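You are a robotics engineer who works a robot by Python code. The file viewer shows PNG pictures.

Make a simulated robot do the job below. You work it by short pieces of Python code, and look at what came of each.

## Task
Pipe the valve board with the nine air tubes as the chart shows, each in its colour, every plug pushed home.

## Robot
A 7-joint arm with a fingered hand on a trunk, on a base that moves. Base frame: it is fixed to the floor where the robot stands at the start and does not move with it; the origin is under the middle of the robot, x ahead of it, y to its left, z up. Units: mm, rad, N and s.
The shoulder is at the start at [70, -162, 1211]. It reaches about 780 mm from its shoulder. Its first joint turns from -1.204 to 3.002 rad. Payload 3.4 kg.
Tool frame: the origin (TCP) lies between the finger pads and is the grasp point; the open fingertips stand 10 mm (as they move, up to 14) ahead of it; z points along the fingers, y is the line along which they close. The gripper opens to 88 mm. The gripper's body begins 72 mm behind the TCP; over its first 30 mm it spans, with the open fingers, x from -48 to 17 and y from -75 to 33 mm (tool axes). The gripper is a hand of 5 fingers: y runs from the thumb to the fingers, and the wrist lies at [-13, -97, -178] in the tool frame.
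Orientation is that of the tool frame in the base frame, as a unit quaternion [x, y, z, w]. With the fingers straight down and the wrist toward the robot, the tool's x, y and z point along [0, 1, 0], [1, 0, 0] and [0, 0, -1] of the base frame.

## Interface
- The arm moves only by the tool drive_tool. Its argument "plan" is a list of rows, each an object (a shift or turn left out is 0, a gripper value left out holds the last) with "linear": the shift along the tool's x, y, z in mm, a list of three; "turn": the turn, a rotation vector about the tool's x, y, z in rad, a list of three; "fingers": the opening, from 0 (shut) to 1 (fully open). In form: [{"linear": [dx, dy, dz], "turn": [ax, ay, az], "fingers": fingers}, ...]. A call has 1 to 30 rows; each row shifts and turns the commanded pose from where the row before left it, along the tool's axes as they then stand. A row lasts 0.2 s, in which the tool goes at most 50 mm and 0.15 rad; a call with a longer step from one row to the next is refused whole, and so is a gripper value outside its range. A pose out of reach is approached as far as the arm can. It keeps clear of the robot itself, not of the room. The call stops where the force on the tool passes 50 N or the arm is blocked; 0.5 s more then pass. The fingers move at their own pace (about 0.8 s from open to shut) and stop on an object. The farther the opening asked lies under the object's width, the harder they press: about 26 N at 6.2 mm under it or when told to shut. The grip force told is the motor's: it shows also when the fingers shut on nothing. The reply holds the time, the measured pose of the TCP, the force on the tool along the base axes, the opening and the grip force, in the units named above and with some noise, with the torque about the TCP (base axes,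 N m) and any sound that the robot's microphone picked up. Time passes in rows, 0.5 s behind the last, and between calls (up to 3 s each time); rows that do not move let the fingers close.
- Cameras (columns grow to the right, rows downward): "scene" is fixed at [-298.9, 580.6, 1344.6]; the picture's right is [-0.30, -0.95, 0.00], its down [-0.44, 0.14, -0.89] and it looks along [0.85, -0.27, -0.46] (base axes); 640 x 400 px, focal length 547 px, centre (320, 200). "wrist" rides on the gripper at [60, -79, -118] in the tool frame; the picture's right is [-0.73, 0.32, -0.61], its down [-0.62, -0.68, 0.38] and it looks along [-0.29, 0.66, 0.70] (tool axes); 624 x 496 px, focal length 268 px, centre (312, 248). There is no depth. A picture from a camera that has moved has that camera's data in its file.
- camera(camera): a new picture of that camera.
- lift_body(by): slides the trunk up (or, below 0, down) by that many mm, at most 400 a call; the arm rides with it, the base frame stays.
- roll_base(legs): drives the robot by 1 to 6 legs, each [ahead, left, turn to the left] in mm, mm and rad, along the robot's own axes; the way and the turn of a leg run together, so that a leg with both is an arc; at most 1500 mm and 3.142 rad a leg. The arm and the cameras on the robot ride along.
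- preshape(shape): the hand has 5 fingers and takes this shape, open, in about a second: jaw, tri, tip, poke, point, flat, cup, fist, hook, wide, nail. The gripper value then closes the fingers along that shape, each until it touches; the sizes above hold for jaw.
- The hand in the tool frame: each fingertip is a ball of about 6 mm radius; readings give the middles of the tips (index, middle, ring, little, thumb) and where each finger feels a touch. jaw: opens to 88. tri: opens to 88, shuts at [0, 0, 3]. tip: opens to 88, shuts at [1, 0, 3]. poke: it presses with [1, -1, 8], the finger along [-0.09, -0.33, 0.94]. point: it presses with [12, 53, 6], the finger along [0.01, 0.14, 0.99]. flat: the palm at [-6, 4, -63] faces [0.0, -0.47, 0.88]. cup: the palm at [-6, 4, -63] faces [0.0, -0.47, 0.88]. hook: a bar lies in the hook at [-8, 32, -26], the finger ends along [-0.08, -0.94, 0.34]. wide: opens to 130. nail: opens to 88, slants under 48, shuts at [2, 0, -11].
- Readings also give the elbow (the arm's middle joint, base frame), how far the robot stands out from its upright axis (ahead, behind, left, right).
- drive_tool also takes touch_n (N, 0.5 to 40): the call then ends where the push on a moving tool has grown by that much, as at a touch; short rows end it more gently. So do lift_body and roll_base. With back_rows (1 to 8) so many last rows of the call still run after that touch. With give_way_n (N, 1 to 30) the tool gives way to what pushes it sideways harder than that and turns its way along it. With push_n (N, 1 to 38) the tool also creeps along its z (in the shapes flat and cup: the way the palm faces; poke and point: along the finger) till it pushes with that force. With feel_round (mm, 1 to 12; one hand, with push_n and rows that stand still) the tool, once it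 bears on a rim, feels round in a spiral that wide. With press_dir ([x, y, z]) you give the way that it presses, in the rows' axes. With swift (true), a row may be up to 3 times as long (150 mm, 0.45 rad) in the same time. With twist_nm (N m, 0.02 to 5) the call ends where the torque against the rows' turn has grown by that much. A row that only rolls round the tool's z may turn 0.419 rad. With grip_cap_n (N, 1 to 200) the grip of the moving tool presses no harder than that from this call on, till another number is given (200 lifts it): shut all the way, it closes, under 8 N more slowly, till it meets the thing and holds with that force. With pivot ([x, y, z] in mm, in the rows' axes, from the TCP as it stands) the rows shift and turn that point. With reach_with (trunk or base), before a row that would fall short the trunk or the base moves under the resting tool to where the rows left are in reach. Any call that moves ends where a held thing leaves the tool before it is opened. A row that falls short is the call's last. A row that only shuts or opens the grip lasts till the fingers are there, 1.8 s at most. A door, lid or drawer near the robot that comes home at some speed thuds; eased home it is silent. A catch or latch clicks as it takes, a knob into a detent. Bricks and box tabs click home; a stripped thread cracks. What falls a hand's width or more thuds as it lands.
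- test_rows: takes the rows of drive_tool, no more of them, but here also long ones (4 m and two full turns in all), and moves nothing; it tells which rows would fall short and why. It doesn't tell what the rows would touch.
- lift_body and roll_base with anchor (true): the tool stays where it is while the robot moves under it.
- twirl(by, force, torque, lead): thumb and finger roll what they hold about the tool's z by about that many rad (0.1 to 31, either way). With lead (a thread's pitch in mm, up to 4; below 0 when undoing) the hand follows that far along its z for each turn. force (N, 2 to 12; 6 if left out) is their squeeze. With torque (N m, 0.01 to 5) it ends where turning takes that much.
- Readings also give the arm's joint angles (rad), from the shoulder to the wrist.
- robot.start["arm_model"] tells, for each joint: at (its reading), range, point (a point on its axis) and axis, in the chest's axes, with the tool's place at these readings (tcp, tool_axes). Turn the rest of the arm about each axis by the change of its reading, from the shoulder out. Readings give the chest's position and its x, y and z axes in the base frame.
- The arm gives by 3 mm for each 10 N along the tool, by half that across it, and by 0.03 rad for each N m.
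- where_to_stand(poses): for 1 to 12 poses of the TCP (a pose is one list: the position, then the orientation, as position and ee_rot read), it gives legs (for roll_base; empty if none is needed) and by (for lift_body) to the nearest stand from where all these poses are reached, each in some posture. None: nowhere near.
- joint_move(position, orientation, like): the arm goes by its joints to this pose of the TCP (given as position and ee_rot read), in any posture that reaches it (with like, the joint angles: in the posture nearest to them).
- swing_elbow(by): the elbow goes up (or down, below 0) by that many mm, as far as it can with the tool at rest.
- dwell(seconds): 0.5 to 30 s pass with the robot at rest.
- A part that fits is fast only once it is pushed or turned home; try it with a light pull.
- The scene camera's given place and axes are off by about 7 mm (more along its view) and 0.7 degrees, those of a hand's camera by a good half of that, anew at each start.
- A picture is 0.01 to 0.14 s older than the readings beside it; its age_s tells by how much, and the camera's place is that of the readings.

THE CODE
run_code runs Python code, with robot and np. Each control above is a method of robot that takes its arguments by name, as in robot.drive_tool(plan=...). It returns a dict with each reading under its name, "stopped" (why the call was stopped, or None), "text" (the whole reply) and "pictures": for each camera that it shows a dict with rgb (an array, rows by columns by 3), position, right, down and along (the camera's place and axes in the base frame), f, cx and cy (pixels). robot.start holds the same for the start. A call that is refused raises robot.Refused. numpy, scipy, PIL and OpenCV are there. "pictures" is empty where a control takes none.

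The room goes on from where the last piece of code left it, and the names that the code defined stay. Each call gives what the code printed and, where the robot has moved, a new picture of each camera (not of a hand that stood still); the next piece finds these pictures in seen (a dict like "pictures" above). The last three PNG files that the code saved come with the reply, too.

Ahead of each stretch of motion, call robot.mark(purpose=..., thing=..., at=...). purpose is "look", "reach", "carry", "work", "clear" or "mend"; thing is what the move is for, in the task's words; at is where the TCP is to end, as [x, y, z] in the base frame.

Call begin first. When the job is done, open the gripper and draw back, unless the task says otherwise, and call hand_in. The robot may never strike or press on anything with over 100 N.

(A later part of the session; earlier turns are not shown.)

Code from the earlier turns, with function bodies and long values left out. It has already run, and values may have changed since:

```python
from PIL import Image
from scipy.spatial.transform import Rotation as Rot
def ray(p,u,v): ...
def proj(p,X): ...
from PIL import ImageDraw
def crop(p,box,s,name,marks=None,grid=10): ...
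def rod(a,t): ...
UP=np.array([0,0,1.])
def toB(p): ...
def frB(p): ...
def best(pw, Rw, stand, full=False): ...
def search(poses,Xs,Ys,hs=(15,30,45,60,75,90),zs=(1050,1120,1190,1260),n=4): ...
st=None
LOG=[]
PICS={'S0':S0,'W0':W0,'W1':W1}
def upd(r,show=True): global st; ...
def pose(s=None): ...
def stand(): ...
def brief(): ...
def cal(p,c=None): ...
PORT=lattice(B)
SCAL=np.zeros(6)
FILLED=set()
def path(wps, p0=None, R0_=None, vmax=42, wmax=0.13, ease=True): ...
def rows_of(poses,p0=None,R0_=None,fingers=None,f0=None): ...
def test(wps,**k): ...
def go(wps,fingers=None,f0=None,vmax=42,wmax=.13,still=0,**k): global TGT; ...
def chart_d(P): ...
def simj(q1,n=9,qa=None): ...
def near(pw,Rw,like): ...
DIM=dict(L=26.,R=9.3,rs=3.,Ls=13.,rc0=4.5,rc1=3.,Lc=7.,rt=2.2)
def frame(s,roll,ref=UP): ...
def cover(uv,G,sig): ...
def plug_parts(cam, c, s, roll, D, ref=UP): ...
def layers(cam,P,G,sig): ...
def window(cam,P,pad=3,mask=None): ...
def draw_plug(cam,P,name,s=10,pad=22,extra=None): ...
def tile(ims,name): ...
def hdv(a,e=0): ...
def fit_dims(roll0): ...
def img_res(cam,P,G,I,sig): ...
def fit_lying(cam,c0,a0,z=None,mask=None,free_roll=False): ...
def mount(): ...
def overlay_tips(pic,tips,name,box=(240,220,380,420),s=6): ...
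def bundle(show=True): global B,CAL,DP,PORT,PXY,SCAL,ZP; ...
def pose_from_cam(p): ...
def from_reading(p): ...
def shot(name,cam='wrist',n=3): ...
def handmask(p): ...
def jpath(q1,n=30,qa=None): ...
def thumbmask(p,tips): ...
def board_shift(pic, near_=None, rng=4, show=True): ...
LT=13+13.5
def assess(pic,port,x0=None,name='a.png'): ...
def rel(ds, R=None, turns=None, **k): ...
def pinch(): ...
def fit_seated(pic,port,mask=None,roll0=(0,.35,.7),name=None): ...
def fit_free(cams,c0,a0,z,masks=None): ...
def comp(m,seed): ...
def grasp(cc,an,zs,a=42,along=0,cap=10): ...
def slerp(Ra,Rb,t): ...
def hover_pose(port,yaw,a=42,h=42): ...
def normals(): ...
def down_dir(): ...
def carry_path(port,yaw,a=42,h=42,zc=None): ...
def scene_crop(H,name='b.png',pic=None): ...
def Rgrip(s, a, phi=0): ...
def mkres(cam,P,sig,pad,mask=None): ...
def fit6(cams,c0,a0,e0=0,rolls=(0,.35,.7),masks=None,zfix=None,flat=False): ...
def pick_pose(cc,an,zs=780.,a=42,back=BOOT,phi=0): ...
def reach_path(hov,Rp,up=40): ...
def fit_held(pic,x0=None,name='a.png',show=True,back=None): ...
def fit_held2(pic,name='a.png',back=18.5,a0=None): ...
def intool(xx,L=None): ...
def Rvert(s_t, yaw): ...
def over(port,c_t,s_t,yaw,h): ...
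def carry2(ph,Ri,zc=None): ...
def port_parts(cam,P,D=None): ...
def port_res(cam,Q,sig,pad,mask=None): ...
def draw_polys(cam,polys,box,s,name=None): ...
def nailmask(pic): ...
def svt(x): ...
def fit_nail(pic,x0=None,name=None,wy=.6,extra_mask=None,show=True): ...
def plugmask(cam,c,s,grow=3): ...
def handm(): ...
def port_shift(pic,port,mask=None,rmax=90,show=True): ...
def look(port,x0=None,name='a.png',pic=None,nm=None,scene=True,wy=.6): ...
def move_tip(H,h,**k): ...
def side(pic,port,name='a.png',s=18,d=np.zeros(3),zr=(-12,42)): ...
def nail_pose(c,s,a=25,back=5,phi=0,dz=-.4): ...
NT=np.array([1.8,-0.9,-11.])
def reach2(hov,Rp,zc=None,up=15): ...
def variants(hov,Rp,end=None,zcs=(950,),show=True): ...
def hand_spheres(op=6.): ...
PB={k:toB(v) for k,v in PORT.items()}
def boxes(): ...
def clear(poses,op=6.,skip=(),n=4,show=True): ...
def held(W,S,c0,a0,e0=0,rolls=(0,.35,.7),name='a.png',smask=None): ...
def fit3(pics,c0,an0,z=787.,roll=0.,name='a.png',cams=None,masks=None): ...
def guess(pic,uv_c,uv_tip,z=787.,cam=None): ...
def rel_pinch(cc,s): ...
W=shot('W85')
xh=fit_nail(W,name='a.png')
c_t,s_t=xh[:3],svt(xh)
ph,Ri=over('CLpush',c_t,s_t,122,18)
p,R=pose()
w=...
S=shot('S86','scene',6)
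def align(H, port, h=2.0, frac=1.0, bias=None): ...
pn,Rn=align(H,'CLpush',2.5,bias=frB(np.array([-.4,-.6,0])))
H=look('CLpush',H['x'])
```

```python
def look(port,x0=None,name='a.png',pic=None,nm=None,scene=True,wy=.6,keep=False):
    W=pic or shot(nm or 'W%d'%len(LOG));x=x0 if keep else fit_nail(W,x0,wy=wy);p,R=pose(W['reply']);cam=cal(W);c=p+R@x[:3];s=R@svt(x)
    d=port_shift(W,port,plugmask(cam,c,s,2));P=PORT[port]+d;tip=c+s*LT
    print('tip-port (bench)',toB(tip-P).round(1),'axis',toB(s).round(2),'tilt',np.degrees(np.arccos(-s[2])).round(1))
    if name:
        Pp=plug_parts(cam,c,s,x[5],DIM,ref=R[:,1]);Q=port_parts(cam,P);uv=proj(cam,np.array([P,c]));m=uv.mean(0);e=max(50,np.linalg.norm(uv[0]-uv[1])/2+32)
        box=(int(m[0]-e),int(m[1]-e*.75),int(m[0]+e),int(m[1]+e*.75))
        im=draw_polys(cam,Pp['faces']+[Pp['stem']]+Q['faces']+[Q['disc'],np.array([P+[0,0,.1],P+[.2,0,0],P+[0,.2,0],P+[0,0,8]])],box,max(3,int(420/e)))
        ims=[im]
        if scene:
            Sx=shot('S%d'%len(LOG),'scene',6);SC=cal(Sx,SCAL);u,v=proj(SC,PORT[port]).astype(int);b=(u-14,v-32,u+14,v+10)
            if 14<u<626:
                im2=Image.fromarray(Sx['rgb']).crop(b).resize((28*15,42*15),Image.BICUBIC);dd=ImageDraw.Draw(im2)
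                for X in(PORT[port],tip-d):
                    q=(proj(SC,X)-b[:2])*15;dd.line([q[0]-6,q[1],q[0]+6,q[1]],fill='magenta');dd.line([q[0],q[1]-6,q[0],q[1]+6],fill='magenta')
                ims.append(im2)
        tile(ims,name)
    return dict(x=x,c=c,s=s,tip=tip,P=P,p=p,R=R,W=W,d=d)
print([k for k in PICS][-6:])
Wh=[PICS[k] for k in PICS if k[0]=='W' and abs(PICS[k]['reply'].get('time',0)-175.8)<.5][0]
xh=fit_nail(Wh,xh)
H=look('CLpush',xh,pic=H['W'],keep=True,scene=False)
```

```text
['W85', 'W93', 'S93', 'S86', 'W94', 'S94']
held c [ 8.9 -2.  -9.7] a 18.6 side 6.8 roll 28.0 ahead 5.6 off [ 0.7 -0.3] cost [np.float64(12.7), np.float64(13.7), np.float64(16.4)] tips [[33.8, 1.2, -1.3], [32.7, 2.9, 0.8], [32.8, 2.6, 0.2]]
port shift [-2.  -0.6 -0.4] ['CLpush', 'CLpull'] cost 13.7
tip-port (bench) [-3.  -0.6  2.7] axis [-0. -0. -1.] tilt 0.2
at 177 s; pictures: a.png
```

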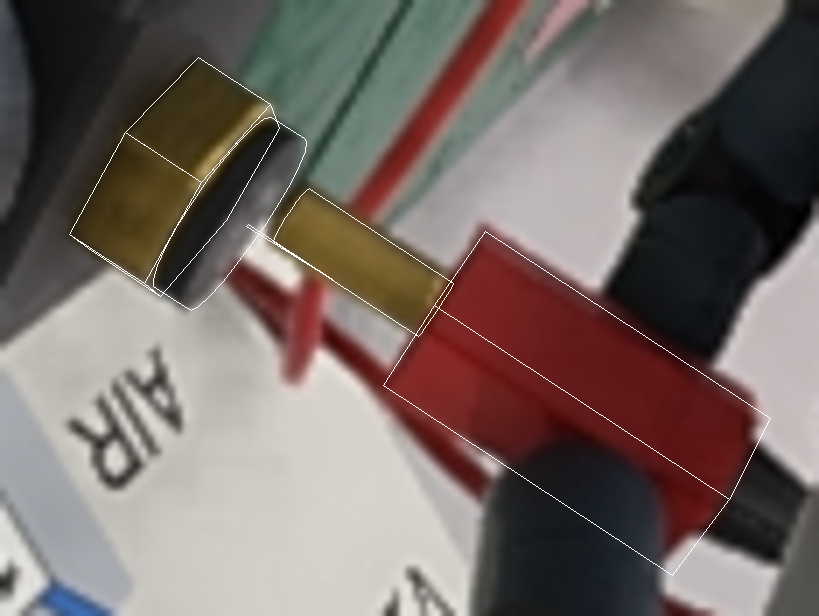

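```python
r=rel([frB(np.array([3.0,.2,-.8]))])
H=look('CLpush',xh,keep=True,scene=False)
```

```text
t 177.7 stop None p [641.9 458.4 869.9] F [0.9, 0.0, -0.8] open 8.3 grip 12.0 q [-0.39  1.2  -0.22  1.72  0.04  0.34 -0.56] marg 0.77
  moved [ 3.3  1.7 -1.5] asked [ 2.8  1.2 -0.8] None [3.6, 8.3, -10.9] [4.8, -13.0, -11.7]
port shift [-0.8  0.  -0.3] ['CLpush', 'CLpull'] cost 14.2
tip-port (bench) [-0.6 -0.8  1.2] axis [-0. -0. -1.] tilt 0.3
at 178 s; pictures: scene, wrist, a.png
```

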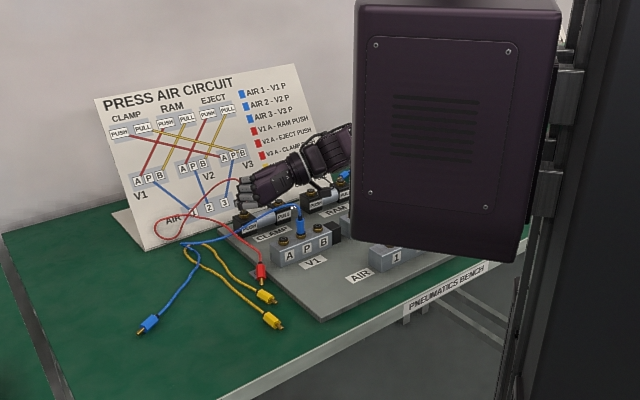

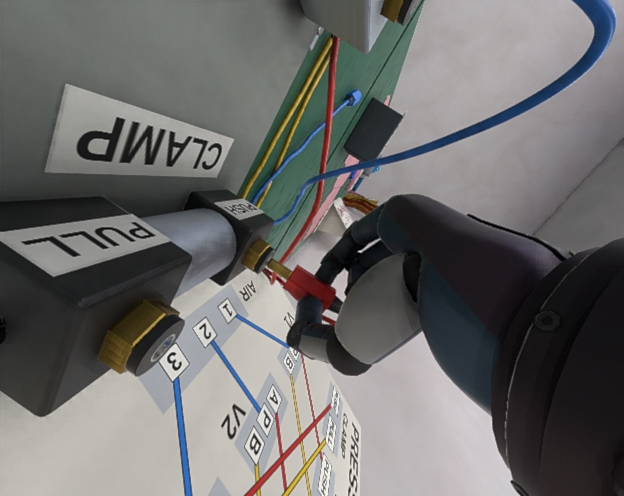

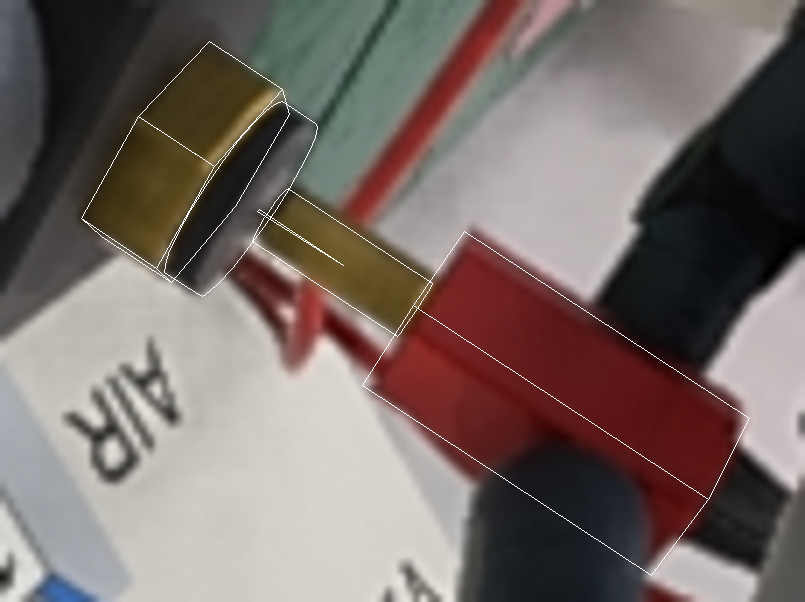

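```python
robot.mark(purpose='work',thing='red tube plug into CLAMP PUSH',at=(pose()[0]-[0,0,18]).tolist())
r=rel([frB(np.array([.2,.2,-z_])) for z_ in (2.5,5,7.5,10,12)],touch_n=8)
normals();W=shot('W87');side(W,'CLpush','a.png',12);
```

```text
t 179.2 stop None p [640.3 461.  862.6] F [-0.6, -1.0, 6.3] open 8.1 grip 12.5 q [-0.34  1.18 -0.27  1.69  0.02  0.35 -0.56] marg 0.81
  moved [-1.6  2.6 -7.3] asked [  0.1   0.3 -12. ] None [3.6, 8.3, -10.9] [2.4, -13.0, -11.4]
   index centre [  3.6   8.3 -10.9] z 861.7 touch-centre (tool) [-0.2 -3.5  0.1] elev 9.0
   thumb centre [  2.4 -13.  -11.4] z 865.5 touch-centre (tool) [-0.1  4.   0.8] elev -9.0
at 179 s; pictures: scene, wrist, a.png
```

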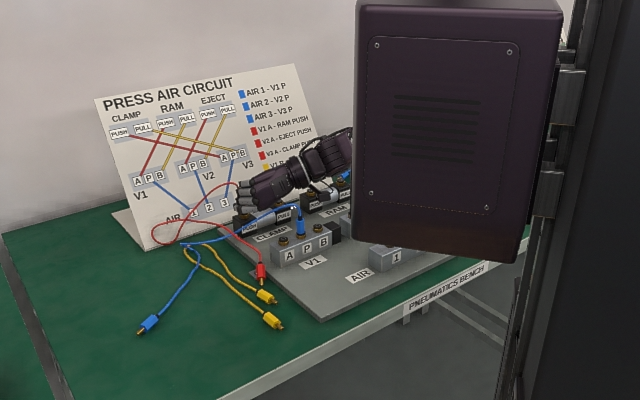

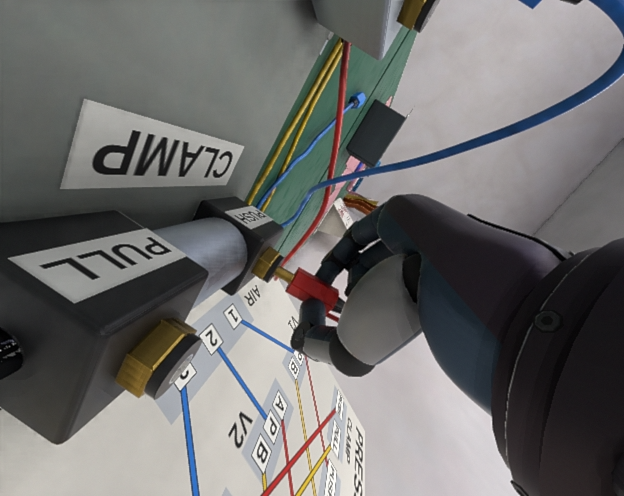

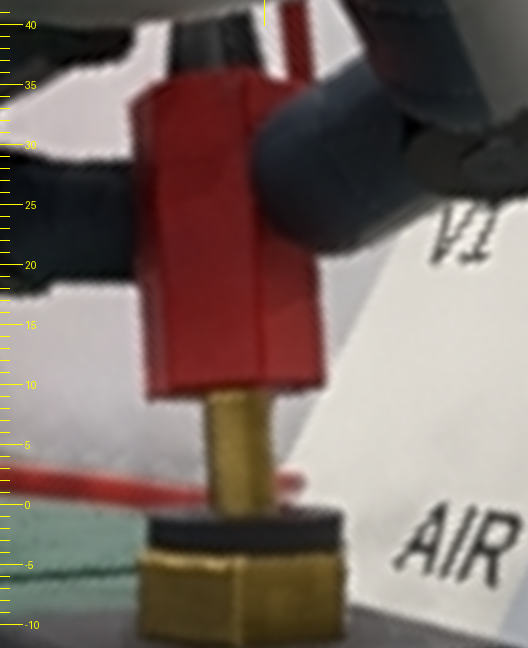

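```python
r=rel([[1,-1.6,-2],[1.8,-3,-4.5],[2.2,-3.6,-7.5],[2.6,-4.2,-10.5]],touch_n=10,grip_cap_n=22,fingers=0)
print(st.get('heard'));normals();W=shot('W88');side(W,'CLpush','a.png',12);
```

```text
t 180.3 stop None p [642.5 456.4 852.5] F [-4.5, 2.1, 9.7] open 7.4 grip 21.9 q [-0.32  1.16 -0.29  1.64  0.    0.39 -0.56] marg 0.83
  moved [  2.2  -4.6 -10.1] asked [  2.6  -4.2 -10.5] None [3.3, 8.9, -9.5] [3.0, -12.3, -11.3]
snap
   index centre [ 3.3  8.9 -9.5] z 851.4 touch-centre (tool) [ 0.7 -2.8 -0.4] elev -4.0
   thumb centre [  3.  -12.3 -11.3] z 854.6 touch-centre (tool) [-1.2  4.3  0.1] elev 8.0
at 180 s; pictures: scene, wrist, a.png
```

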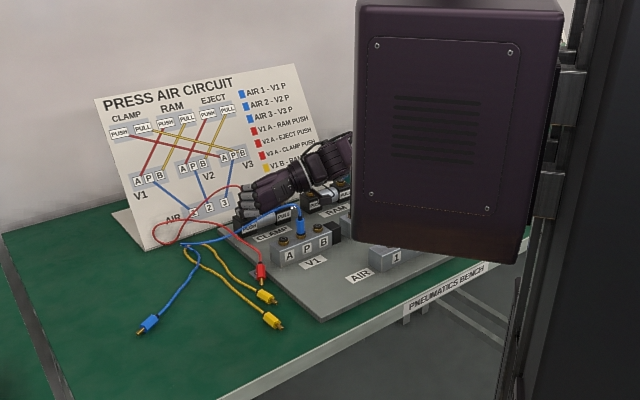

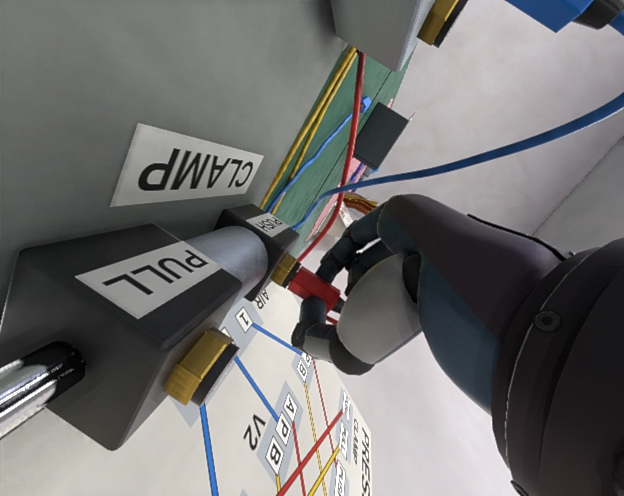

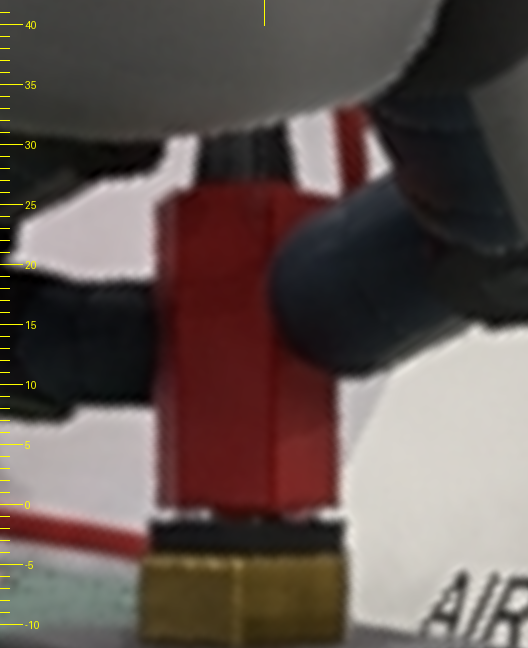

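```python
r=rel([[-.5,.2,-2.5],[-.8,.3,-5]],touch_n=10)
W=shot('W89');i0=side(W,'CLpush',None,12);Fz=st['force'][2];print(st.get('heard'))
dz=(Fz+4)*.6
r=rel([[-.5,.6,dz*.5],[-1,1.2,dz]],touch_n=max(3,Fz+4))
W=shot('W90');tile([i0,side(W,'CLpush',None,12)],'a.png')
```

```text
t 181.1 stop None p [642.8 456.2 851.9] F [-2.5, 1.7, 17.3] open 7.4 grip 21.6 q [-0.31  1.15 -0.29  1.63 -0.    0.4  -0.56] marg 0.84
  moved [ 0.3 -0.2 -0.6] asked [-0.8  0.3 -5. ] None [3.3, 8.9, -9.5] [1.8, -11.6, -11.9]
None
t 182.0 stop None p [644.2 457.2 855.3] F [-1.5, 0.8, -5.7] open 6.7 grip 22.4 q [-0.34  1.17 -0.27  1.66  0.01  0.37 -0.56] marg 0.81
  moved [1.4 1.  3.4] asked [-1.   1.2 12.8] None [3.3, 8.9, -9.5] [4.0, -10.9, -11.8]
at 182 s; pictures: scene, wrist, a.png
```

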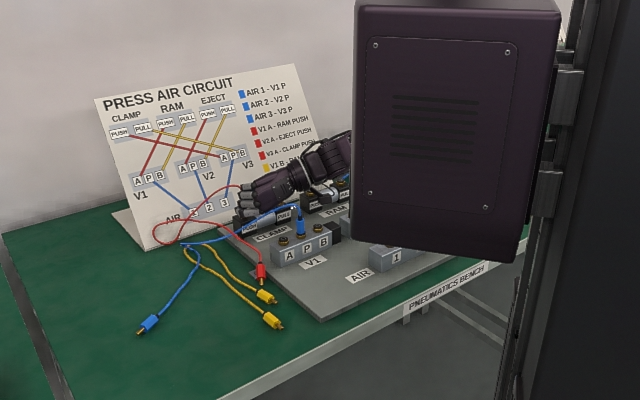

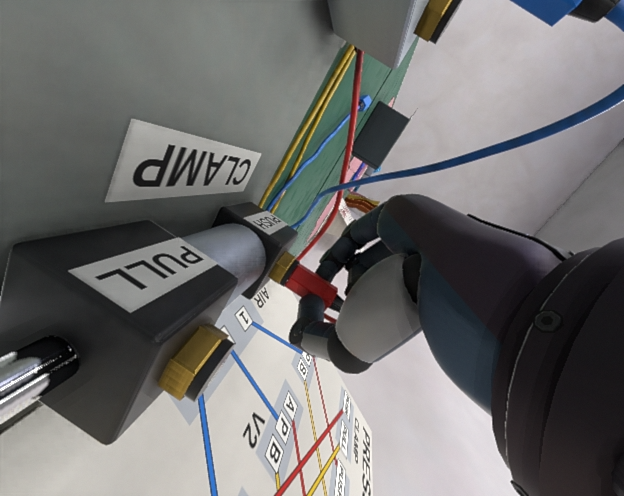

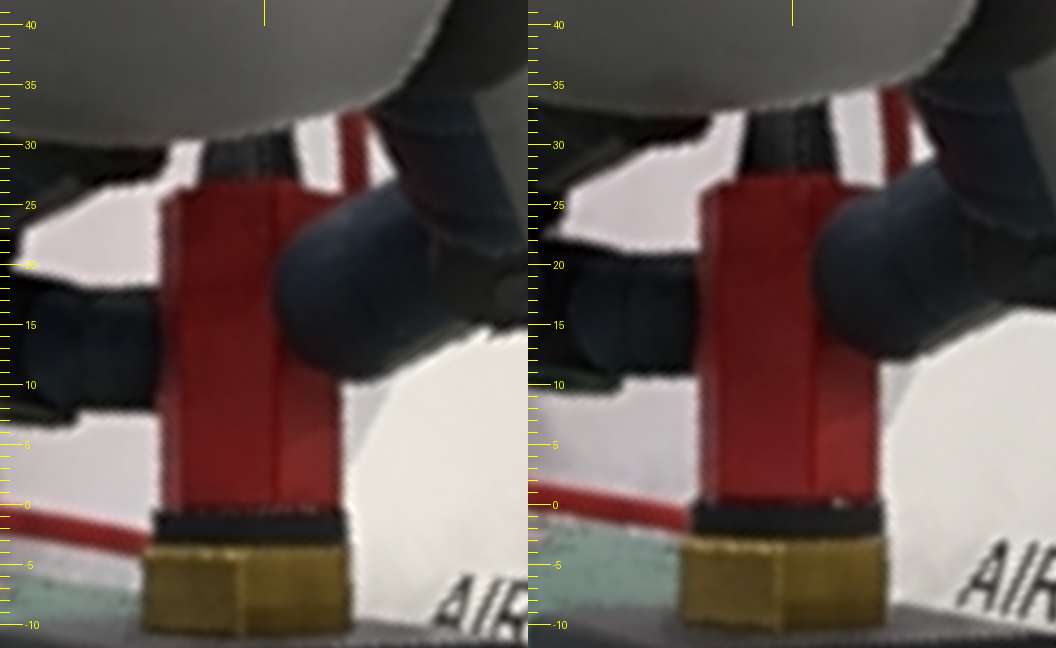

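```python
FILLED.add('CLpush')
def release(thing,back=20,up=85,f=.25,z0=0):
    p,R=pose();hb=R[:,2].copy();hb[2]=0;hb/=np.linalg.norm(hb);k=back/20
    robot.mark(purpose='clear',thing=thing,at=(p-hb*back*1.2+[0,0,up]).tolist())
    r=rel([[0,0,z0],[0,0,z0],[0,0,z0+2]-hb*4*k,[0,0,z0+9]-hb*14*k,[0,0,26]-hb*21*k,[0,0,26+(up-26)*.5]-hb*24*k,[0,0,up]-hb*24*k],fingers=f)
    print(st.get('heard'),st.get('touch'));return r
r=release('red tube plug in CLAMP PUSH',z0=-3)
W=shot('W91');S=shot('S91','scene',6);side(W,'CLpush','a.png',12)
crop(S,(120,130,360,345),5,'b.png')
```

```text
t 183.9 stop None p [625.6 439.8 945. ] F [-0.3, 0.0, -0.2] open 22.1 grip 0.0 q [-1.03  1.3   0.44  1.98  0.12  0.26 -0.52] marg 0.12
  moved [-18.6 -17.4  89.7] asked [-15.8 -18.   85. ] None [1.5, 16.7, -11.9] [1.3, -16.2, -10.8]
None None
at 184 s; pictures: scene, wrist, a.png, b.png
```

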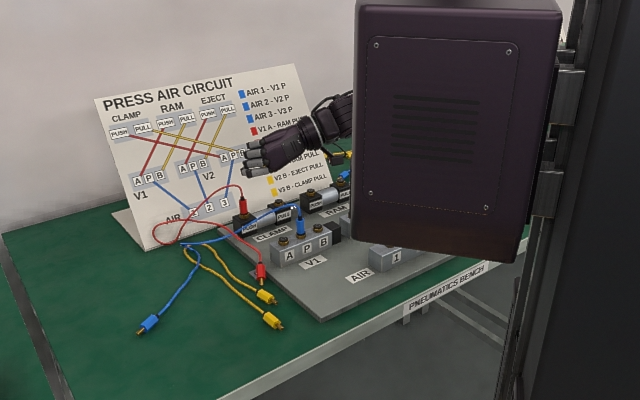

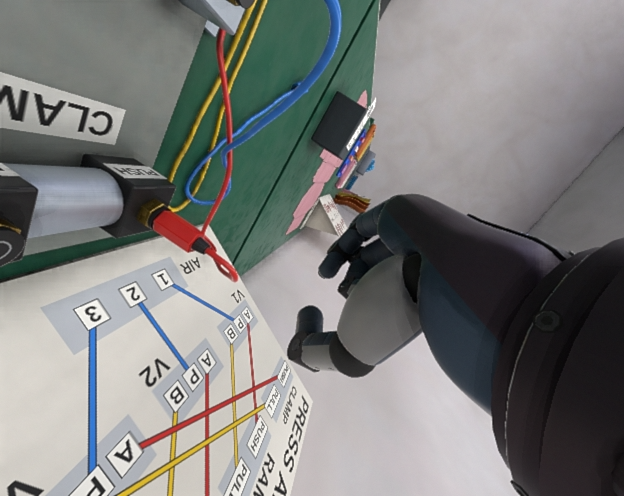

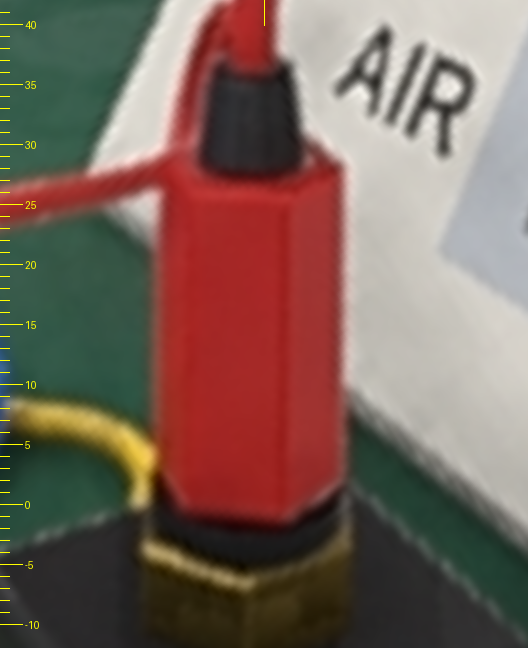

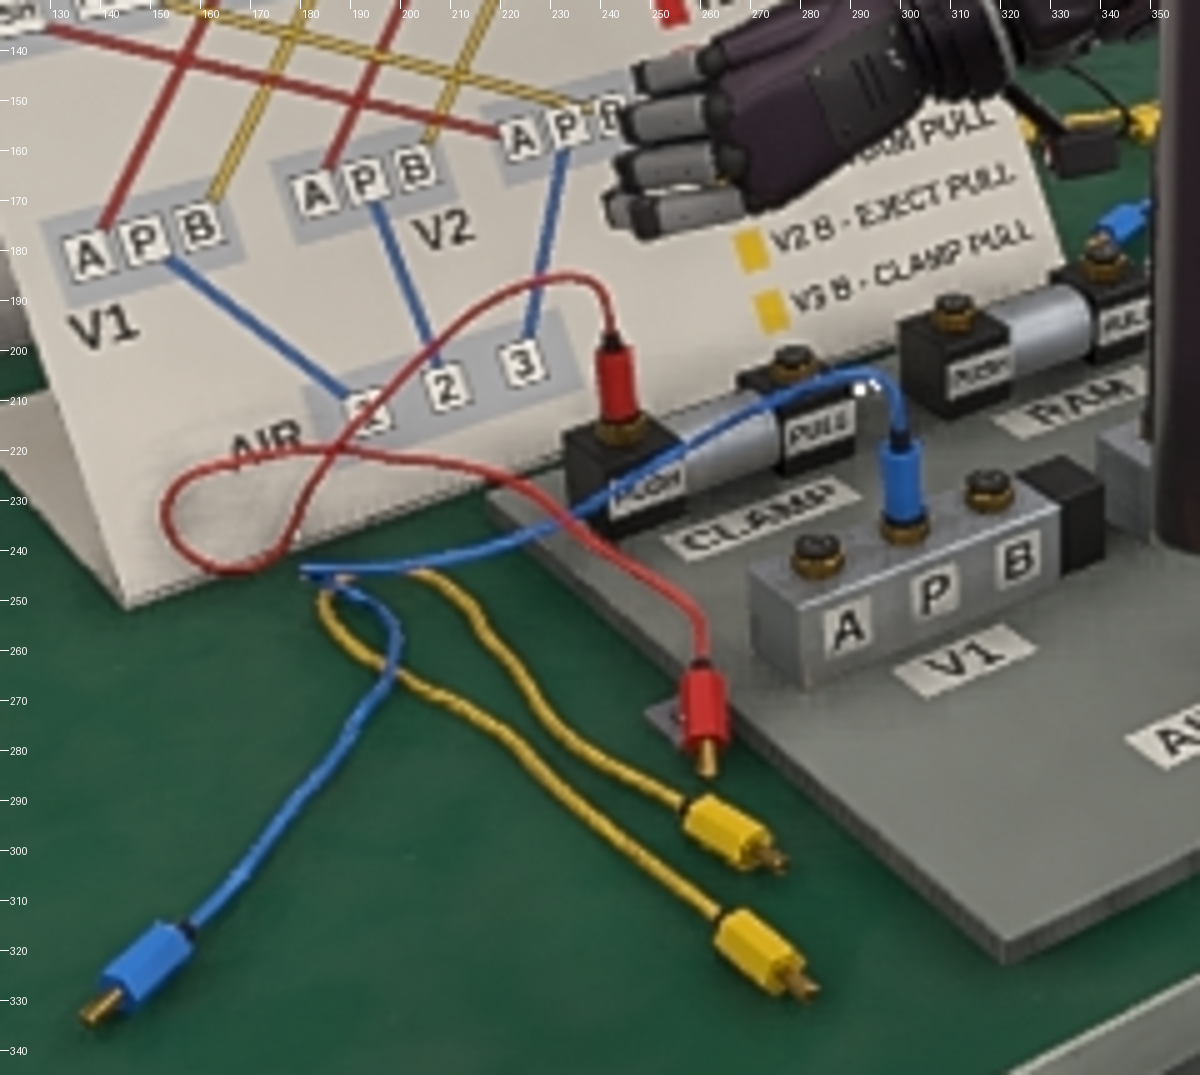

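```python
SC=cal(S,SCAL);o,d=ray(SC,261.7,284.5);tip=o+d*(782.5-o[2])/d[2];print(tip,toB(tip))
for e0 in(-.35,-.55):
    s0=hdv(np.radians(172),e0);xx,Ps=fit6([SC],tip-s0*LT,np.radians(172),e0,rolls=(0,.5),zfix=782.5-LT*s0[2])
    print(xx[:3],toB(xx[:3]),np.degrees(xx[3:]))
draw_plug(SC,Ps[0],'a.png')
crop(W,(170,0,280,80),8,'b.png',marks=proj(cal(W),np.array([xx[:3]+hdv(xx[3],xx[4])*t for t in(-20,-13,0,13,26.5)])))
```

```text
[469.38 451.16 782.5 ] [593.52 267.56 782.5 ]
  costs [(np.float64(12.6), np.float64(3.0)), (np.float64(12.5), np.float64(3.0))]
[492.85 447.48 791.59] [614.4  256.22 791.59] [170.54 -23.48   3.26]
  costs [(np.float64(12.5), np.float64(3.0)), (np.float64(12.0), np.float64(3.0))]
[485.8  448.63 796.35] [608.15 259.68 796.35] [170.55 -22.89   3.38]
at 184 s; pictures: a.png, b.png
```

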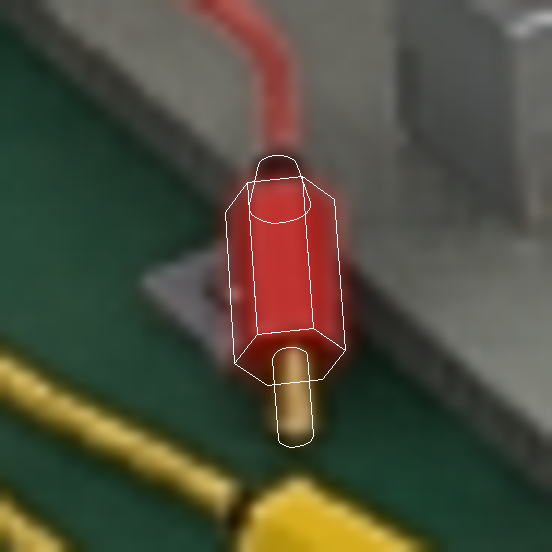

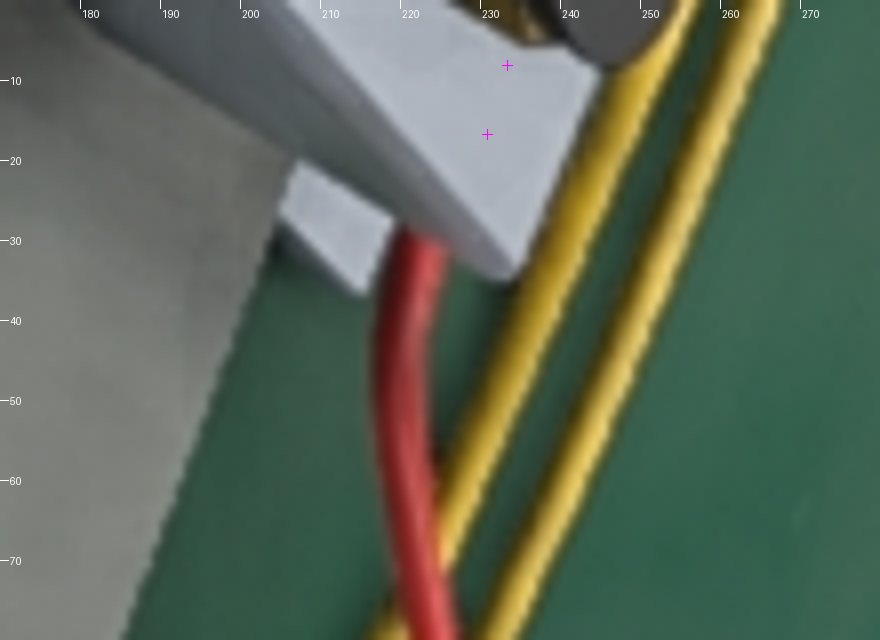

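```python
for n,uv,z in[('V1 front-left bottom',(281.6,267),792),('V1 back-left top',(270,243.5),828),('V1 front-left top',(281,251),828),('V1 front-right top',(331.5,232),828),('sol front right',(340.5,240),792)]:
    o,d=ray(SC,*uv);print(n,toB(o+d*(z-o[2])/d[2]).round(1))
def home_pose(port,yaw,a=22,sd=3,back=6,gap=-2):
    s_t=np.array([np.cos(np.radians(a))*np.cos(np.radians(sd)),np.sin(np.radians(sd)),np.sin(np.radians(a))*np.cos(np.radians(sd))])
    return over(port,NT+s_t*back,s_t,yaw,-13.5+gap)
keepF=set(FILLED)
for port,fill in[('V1A',['V1P','V1B','AIR1']),('V1B',['V1P','V2A','AIR1']),('V2B',['V2P','V3A','AIR2','AIR3']),('CLpull',['CLpush','RAMpush','V1B','V2A','V2P','V2B']),('RAMpush',['CLpull','RAMpull','V2A','V2P','V2B','V3A']),('AIR2',['AIR1','AIR3'])]:
    FILLED.clear();FILLED.update(fill);print(port,fill)
    for yaw in ((40,50,60) if port=='V1A' else (85,95,105) if port[0]=='A' else (105,113,122,130)):
        print('  ',yaw,end='');clear([home_pose(port,yaw)],op=0,skip=(port,),n=3)
FILLED.clear();FILLED.update(keepF)
```

```text
V1 front-left bottom [605.7 218.2 792. ]
V1 back-left top [635.2 221.9 828. ]
V1 front-left top [602.2 220.  828. ]
V1 front-right top [600.4 109.8 828. ]
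sol front right [614.4  77.  792. ]
V1A ['V1P', 'V1B', 'AIR1']
   40  clearance [(14.5, 'V1P', 'tIP', 0), (18.0, 'V1', 'iDIP', 0), (19.7, 'V1Pboot', 'ttip', 0)]
   50  clearance [(9.5, 'V1P', 'tIP', 0), (15.8, 'V1Pboot', 'tIP', 0), (18.0, 'V1', 'iDIP', 0)]
   60  clearance [(4.3, 'V1P', 'tIP', 0), (10.6, 'V1Pboot', 'tIP', 0), (18.1, 'V1', 'iDIP', 0)]
V1B ['V1P', 'V2A', 'AIR1']
   105  clearance [(-8.4, 'AIR2', 'cam', 0), (-6.9, 'AIR', 'cam', 0), (-1.6, 'V1P', 'iDIP', 0)]
   113  clearance [(0.0, 'V1P', 'iDIP', 0), (1.6, 'AIR', 'cam', 0), (4.9, 'AIR2', 'cam', 0)]
   122  clearance [(3.2, 'V1P', 'iDIP', 0), (8.6, 'V2A', 'tbase', 0), (9.5, 'V1Pboot', 'iDIP', 0)]
   130  clearance [(0.4, 'V2Aboot', 'thenar', 0), (5.4, 'V2A', 'tbase', 0), (6.5, 'V1P', 'iDIP', 0)]
V2B ['V2P', 'V3A', 'AIR2', 'AIR3']
   105  clearance [(-1.6, 'V2P', 'iDIP', 0), (3.5, 'V2Pboot', 'iDIP', 0), (16.4, 'AIR3boot', 'palm3', 0)]
   113  clearance [(0.0, 'V2P', 'iDIP', 0), (6.0, 'V2Pboot', 'iDIP', 0), (15.4, 'V3A', 'tbase', 0)]
   122  clearance [(3.2, 'V2P', 'iDIP', 0), (8.6, 'V3A', 'tbase', 0), (9.5, 'V2Pboot', 'iDIP', 0)]
   130  clearance [(0.4, 'V3Aboot', 'thenar', 0), (5.4, 'V3A', 'tbase', 0), (6.5, 'V2P', 'iDIP', 0)]
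CLpull ['CLpush', 'RAMpush', 'V1B', 'V2A', 'V2P', 'V2B']
   105  clearance [(-2.9, 'V2', 'cam', 0), (-2.8, 'V2P', 'cam', 0), (2.4, 'V2Pboot', 'cam', 0)]
   113  clearance [(9.9, 'V2', 'cam', 0), (12.6, 'V2Bboot', 'wrist', 0), (12.6, 'V2Pboot', 'wrist', 0)]
   122  clearance [(6.0, 'RAMpush', 'tbase', 0), (6.6, 'RAMpushboot', 'tbase', 0), (18.1, 'CL', 'iDIP', 0)]
   130  clearance [(0.4, 'RAMpushboot', 'thenar', 0), (2.7, 'RAMpush', 'tbase', 0), (7.2, 'RAM', 'cam', 0)]
RAMpush ['CLpull', 'RAMpull', 'V2A', 'V2P', 'V2B', 'V3A']
   105  clearance [(-2.9, 'V2', 'cam', 0), (7.3, 'V2B', 'cam', 0), (9.8, 'V2Bboot', 'cuff', 0)]
   113  clearance [(9.8, 'V2', 'cam', 0), (12.8, 'RAMpull', 'tbase', 0), (13.7, 'V3Aboot', 'wrist', 0)]
   122  clearance [(6.0, 'RAMpull', 'tbase', 0), (6.6, 'RAMpullboot', 'tbase', 0), (18.1, 'RAM', 'iDIP', 0)]
   130  clearance [(0.4, 'RAMpullboot', 'thenar', 0), (2.7, 'RAMpull', 'tbase', 0), (7.2, 'EJ', 'cam', 0)]
AIR2 ['AIR1', 'AIR3']
   85  clearance [(4.2, 'AIR1', 'iPIP', 0), (10.3, 'AIR1boot', 'iPIP', 0), (13.9, 'AIR3', 'tIP', 0)]
   95  clearance [(9.7, 'AIR3', 'tMP', 0), (10.4, 'AIR1', 'iPIP', 0), (15.1, 'AIR3boot', 'tMP', 0)]
   105  clearance [(3.3, 'AIR3', 'tMP', 0), (8.1, 'AIR3boot', 'tMP', 0), (17.7, 'AIR1', 'iPIP', 0)]
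at 184 s; pictures: none, as the robot has not moved
```

```python
def boxes():
    B=[('table',[402,-700,700],[1200,700,780]),('board',[450,-246,780],[800,246.5,792])]
    for v in'123':
        B.append(('V'+v,[604,PB['V%sB'%v][1]-18,790],[638,PB['V%sA'%v][1]+17,828]));B.append(('sol'+v,[608,PB['V%sB'%v][1]-50,790],[634,PB['V%sB'%v][1],822]))
    for c in('CL','RAM','EJ'): B.append((c,[734,PB[c+'pull'][1]-17,790],[768,PB[c+'push'][1]+17,828]))
    B.append(('AIR',[484,-90,790],[518,84,828]))
    for k,P in PB.items(): B.append((k,P+[-8.5,-8.5,-10],P+[8.5,8.5,27 if k in FILLED else 0]))
    for k in FILLED: B.append((k+'boot',PB[k]+[-4,-4,0],PB[k]+[4,4,45]))
    return [b[0] for b in B],np.array([b[1] for b in B],float),np.array([b[2] for b in B],float)
cL=frB(np.array([612,257.5,793.5]))
for dh,a_,ph_,bk in[(0,25,12,6),(-10,25,12,6),(-10,20,14,5),(-10,25,14,8),(-14,22,14,6)]:
    sL=hdv(np.radians(170.5+dh),np.radians(-23));g,Rp=nail_pose(cL,sL,a_,bk,ph_,dz=.5);print(dh,a_,ph_,bk,end='');clear([(g,Rp)],op=5,n=4)
sL=hdv(np.radians(160.5),np.radians(-23));g,Rp=nail_pose(cL,sL,25,7,13,dz=.5)
print(best(g,Rp,stand()),best(*home_pose('V3A',122),stand()),best(*home_pose('V3A',105),stand()))
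search([(g,Rp),home_pose('V3A',115),(home_pose('V3A',115)[0]+[0,0,90],home_pose('V3A',115)[1])],(150,200),(150,50,-50,-150),hs=(20,35,50,65),zs=(1130,1211),n=8)
```

```text
0 25 12 6  clearance [(-4.2, 'V1', 'tMP', 0), (1.3, 'board', 'ttip', 0), (4.3, 'table', 'iDIP', 0), (5.9, 'V1A', 'tMP', 0)]
-10 25 12 6  clearance [(0.2, 'V1', 'tMP', 0), (1.3, 'board', 'ttip', 0), (4.3, 'table', 'iDIP', 0), (11.3, 'V1A', 'tMP', 0)]
-10 20 14 5  clearance [(1.5, 'board', 'ttip', 0), (3.0, 'table', 'iDIP', 0), (4.3, 'V1', 'tMP', 0), (15.3, 'V1A', 'tMP', 0)]
-10 25 14 8  clearance [(0.0, 'V1', 'tMP', 0), (2.6, 'board', 'ttip', 0), (4.1, 'table', 'iDIP', 0), (10.1, 'V1A', 'tMP', 0)]
-14 22 14 6  clearance [(1.9, 'board', 'ttip', 0), (3.4, 'table', 'iDIP', 0), (4.7, 'V1', 'tMP', 0), (15.6, 'V1A', 'tMP', 0)]
0.42928003190425335 -0.09878824039729528 0.14034175868246734
   (0.55, 150, 50, 20, 1211, [0.6, 0.81, 0.55])
   (0.53, 150, 150, 20, 1130, [0.54, 0.53, 0.59])
   (0.51, 150, 150, 20, 1211, [0.61, 0.51, 0.54])
   (0.46, 200, 150, 20, 1130, [0.46, 0.55, 0.52])
   (0.41, 200, 50, 20, 1211, [0.54, 0.67, 0.41])
   (0.41, 150, 50, 35, 1130, [0.51, 0.58, 0.41])
   (0.4, 150, 50, 35, 1211, [0.58, 0.4, 0.56])
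   (0.4, 150, 50, 20, 1130, [0.56, 0.57, 0.4])
at 184 s; pictures: none, as the robot has not moved
```

```python
sL=hdv(np.radians(159),np.radians(-23));gL,RL=nail_pose(cL,sL,21,6,14,dz=.5)
def up_(pr,h): return (pr[0]+[0,0,h],pr[1])
o,d=ray(SC,148,323);cb=o+d*(787-o[2])/d[2];o,d=ray(SC,137.5,333);tb=o+d*(787-o[2])/d[2];ab=np.arctan2(*(tb-cb)[[1,0]])
cb,ab=fit3([S],cb,ab,cams=[SC],masks=[None],name=None)
cy1,ay1=fit3([S],[368,457.5],np.radians(203),cams=[SC],masks=[None],name=None)
cy2,ay2=fit3([S],[431,450.5],np.radians(205),cams=[SC],masks=[None],name=None)
poses=[(gL,RL),home_pose('V3A',115),up_(home_pose('V3A',115),90),nail_pose(cb,hdv(ab),24,6),home_pose('AIR1',100),nail_pose(cy1,hdv(ay1),24,6),home_pose('RAMpull',120),nail_pose(cy2,hdv(ay2),24,6,8),home_pose('V1B',122),up_(home_pose('AIR1',100),90)]
search(poses,(100,150,200),(250,200,150,100,50),hs=(0,10,20,35),zs=(1130,1211),n=8)
```

```text
lying [415.6 639.6] heading 138.3 cost 9.5
lying [365.6 456.2] heading 203.2 cost 18.7
lying [428.2 453. ] heading 210.3 cost 18.5
   (0.12, 200, 250, 20, 1211, [0.51, 0.14, 0.21, 0.68, 0.29, 0.7, 0.21, 0.63, 0.65, 0.12])
   (0.11, 150, 200, 35, 1211, [0.56, 0.17, 0.27, 0.75, 0.29, 0.8, 0.21, 0.67, 0.68, 0.11])
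   (0.1, 200, 250, 10, 1211, [0.51, 0.21, 0.28, 0.67, 0.39, 0.72, 0.22, 0.57, 0.68, 0.1])
   (0.1, 200, 250, 0, 1211, [0.53, 0.25, 0.33, 0.48, 0.39, 0.69, 0.18, 0.53, 0.74, 0.1])
   (0.07, 200, 200, 35, 1211, [0.44, 0.12, 0.27, 0.61, 0.11, 0.63, 0.34, 0.76, 0.43, 0.07])
   (0.07, 100, 150, 35, 1211, [0.61, 0.31, 0.36, 0.83, 0.36, 0.76, 0.24, 0.57, 0.78, 0.07])
   (0.07, 100, 150, 20, 1211, [0.61, 0.46, 0.5, 0.45, 0.37, 0.71, 0.16, 0.43, 0.85, 0.07])
   (0.06, 150, 200, 20, 1211, [0.56, 0.32, 0.37, 0.69, 0.36, 0.77, 0.27, 0.56, 0.72, 0.06])
at 184 s; pictures: none, as the robot has not moved
```

```python
hov=gL+[0,0,34]
V=variants(hov,RL,[(gL,RL)],(960,))
for w,ok in V:
    if ok: clear(path(w),op=4)
```

```text
960 0.2 0.7 17 every row is in reach
960 0.05 0.35 17 every row is in reach
960 0.45 0.9 19 every row is in reach
960 0.7 1.0 21 every row is in reach
  clearance [(14.0, 'V1', 'tIP', 15), (20.1, 'V1A', 'tIP', 15), (32.8, 'board', 'itip', 15), (37.6, 'table', 'iDIP', 15)]
  clearance [(14.0, 'V1', 'tIP', 15), (20.1, 'V1A', 'tIP', 15), (32.8, 'board', 'itip', 15), (37.6, 'table', 'iDIP', 15)]
  clearance [(14.0, 'V1', 'tIP', 17), (20.1, 'V1A', 'tIP', 17), (32.8, 'board', 'itip', 17), (37.6, 'table', 'iDIP', 17)]
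  clearance [(14.0, 'V1', 'tIP', 19), (20.1, 'V1A', 'tIP', 19), (32.8, 'board', 'itip', 19), (37.6, 'table', 'iDIP', 19)]
at 184 s; pictures: scene, wrist
```

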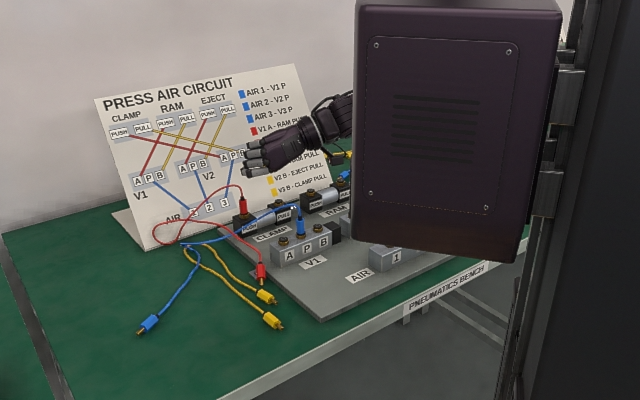

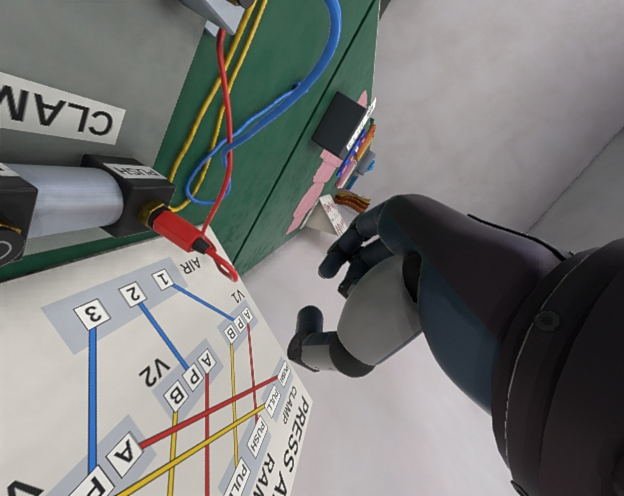

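```python
robot.mark(purpose='reach',thing="red tube's second plug",at=gL.tolist())
r=go(V[0][0],fingers=.25)
W=shot('W92');S=shot('S92','scene',6);print(st['fingertips'],st.get('touch'))
xx=held(W,S,cL,np.radians(170.5),np.radians(-23),rolls=(0,.5));print(toB(xx[:3]))
```

```text
t 187.4 stop None p [497.4 443.  811.7] F [-0.2, -0.4, 0.2] open 22.1 grip 0.1 q [-0.02  0.99 -0.49  2.19  0.52 -1.25  0.67] marg 0.17
  err [ 0.7 -0.5 -7.8] [ 1.  2. -3.]
[[1.5, 16.7, -11.9], [-7.0, -2.7, -40.1], [-21.2, -6.3, -46.1], [-30.0, -6.8, -52.8], [1.3, -16.2, -10.8]] None
  costs [(np.float64(11.6), np.float64(6.0)), (np.float64(11.6), np.float64(6.0))]
c [489.6 448.8 793.6] ang [169.7 -25.4   5.7] pinch: along -19.4 lat -5.4 toward palm 21.1 | a 26.3 side -8.8
[611.82 258.53 793.6 ]
at 187 s; pictures: scene, wrist, a.png
```

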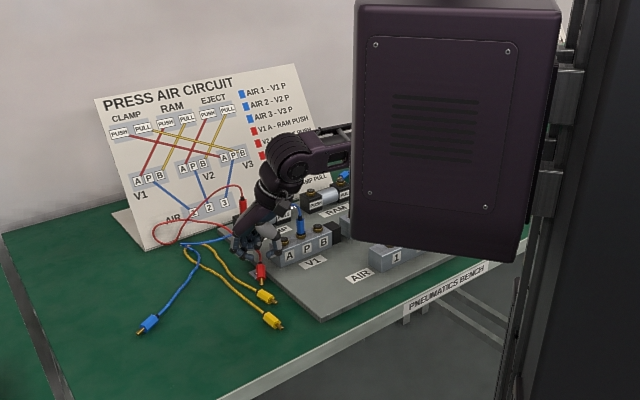

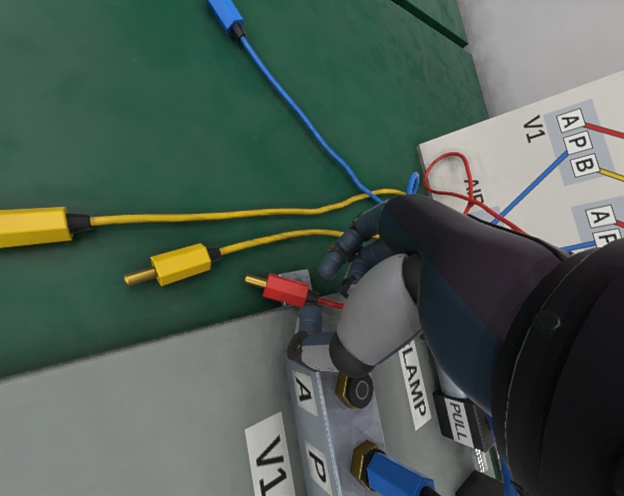

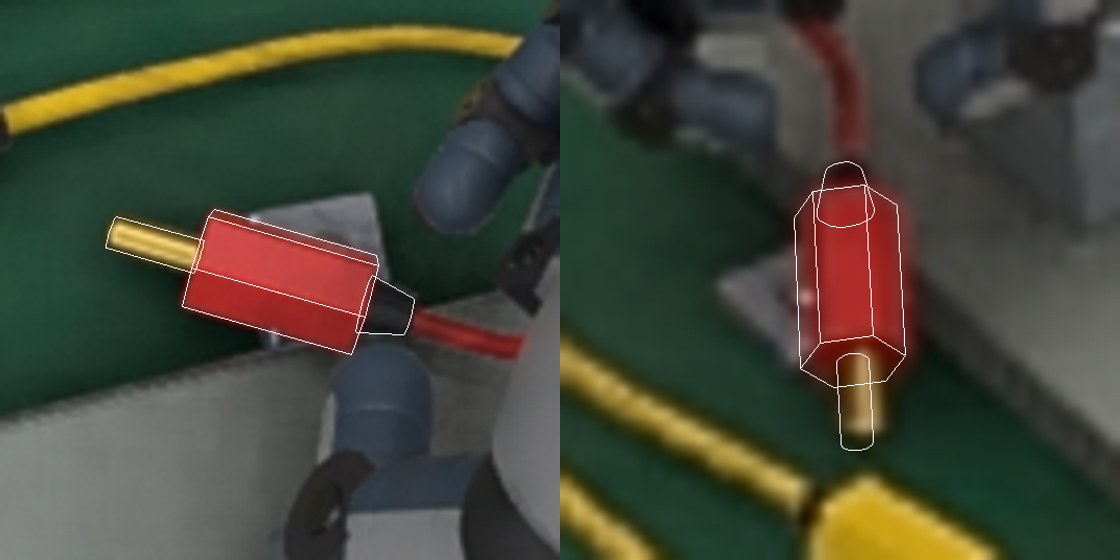

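```python
CMD=pose()
def _after(r,poses_end,k):
    global CMD
    p,R=pose()
    if r['stopped'] or 'push_n' in k or 'give_way_n' in k or poses_end is None: CMD=(p,R);return
    c,Rc=poses_end
    if np.linalg.norm(st['force'])<2.2:
        e=p-c;c=c+np.clip(e,-3,3)*.35 if np.linalg.norm(e)<12 else p;Rc=slerp(Rc,R,.35)
    CMD=(c,Rc)
def go(wps,fingers=None,f0=None,vmax=42,wmax=.13,still=0,**k):
    global TGT
    rows=rows_of(path(wps,CMD[0],CMD[1],vmax=vmax,wmax=wmax),CMD[0],CMD[1],fingers=fingers,f0=f0)+[{'linear':[0,0,0]}]*still
    while rows:
        r=upd(robot.drive_tool(plan=rows[:30],**k),False);rows=rows[30:]
        if r['stopped']:break
    TGT=wps[-1];p,R=pose();brief();_after(r,(np.array(TGT[0],float),TGT[1]),k)
    print('  err',(p-TGT[0]).round(1),(Rot.from_matrix(R@TGT[1].T).as_rotvec()*1000).round(),'elbow',toB(np.array(st['elbow'])).round(),st.get('heard') or '')
    return r
def rel(ds,**k):
    p,R0_=pose();c,Rc=CMD;poses=[(c+np.array(d,float),Rc) for d in ds]
    still=k.pop('still',0);f=k.pop('fingers',None)
    r=upd(robot.drive_tool(plan=rows_of(poses,c,Rc,fingers=f)+[{'linear':[0,0,0]}]*still,**k));_after(r,poses[-1],k)
    print('  moved',(pose()[0]-p).round(1),'asked',np.round(ds[-1],1),st.get('mean force') or '',st['fingertips'][0],st['fingertips'][4],st.get('heard') or '');return r
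def test(wps,**k):
    rows=rows_of(path(wps,CMD[0],CMD[1],**k),CMD[0],CMD[1]);r=robot.test_rows(plan=rows[:30]);print(len(rows),r['text'].split('\n')[0]);return 'every row' in r['text']
def shut(cap=5,push=None):
    k=dict(grip_cap_n=cap)
    if push: k.update(push_n=push,press_dir=down_dir())
    r=upd(robot.drive_tool(plan=[{'linear':[0,0,0],'fingers':0}]+[{'linear':[0,0,0]}],**k));_after(r,CMD,k);print('  ',st['fingertips'][0],st['fingertips'][4]);normals();return r
cL=xx[:3];sT=hdv(xx[3],xx[4])
sL=hdv(np.radians(160),xx[4]);Rp=Rgrip(sL,np.radians(23),np.radians(13));gL=cL-sT*6+Rp[:,2]*-.5-Rp@NT;RL=Rp
clear([(gL,RL)],op=4);test([(gL,RL)],vmax=10)
r=go([(gL+[0,0,9],RL),(gL+[0,0,1],RL)],vmax=10,wmax=.06,touch_n=3)
W=shot('W93');S=shot('S93','scene',6);print(st['fingertips'],st.get('touch'))
xx=held(W,S,cL,xx[3],xx[4],rolls=(0,.5))
```

```text
clearance [(1.7, 'board', 'ttip', 0), (4.5, 'table', 'iDIP', 0), (4.7, 'V1', 'tMP', 0), (15.7, 'V1A', 'tMP', 0)]
4 every row is in reach
t 189.1 stop None p [496.7 445.  789.6] F [0.3, 1.0, -0.9] open 22.1 grip 0.0 q [-0.04  0.95 -0.52  2.13  0.45 -1.18  0.64] marg 0.23
  err [ 0.1 -0.7  2.8] [-6. -4. -1.] elbow [ 508.  -40. 1019.] 
[[1.5, 16.7, -11.9], [-7.0, -2.7, -40.1], [-21.2, -6.3, -46.1], [-30.0, -6.8, -52.8], [1.3, -16.2, -10.8]] None
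  costs [(np.float64(10.2), np.float64(5.0)), (np.float64(10.2), np.float64(5.0))]
c [489.6 448.4 792.7] ang [170.7 -21.4   5.4] pinch: along -8.8 lat 0.9 toward palm 5.0 | a 21.5 side -10.5
at 189 s; pictures: scene, wrist, a.png
```

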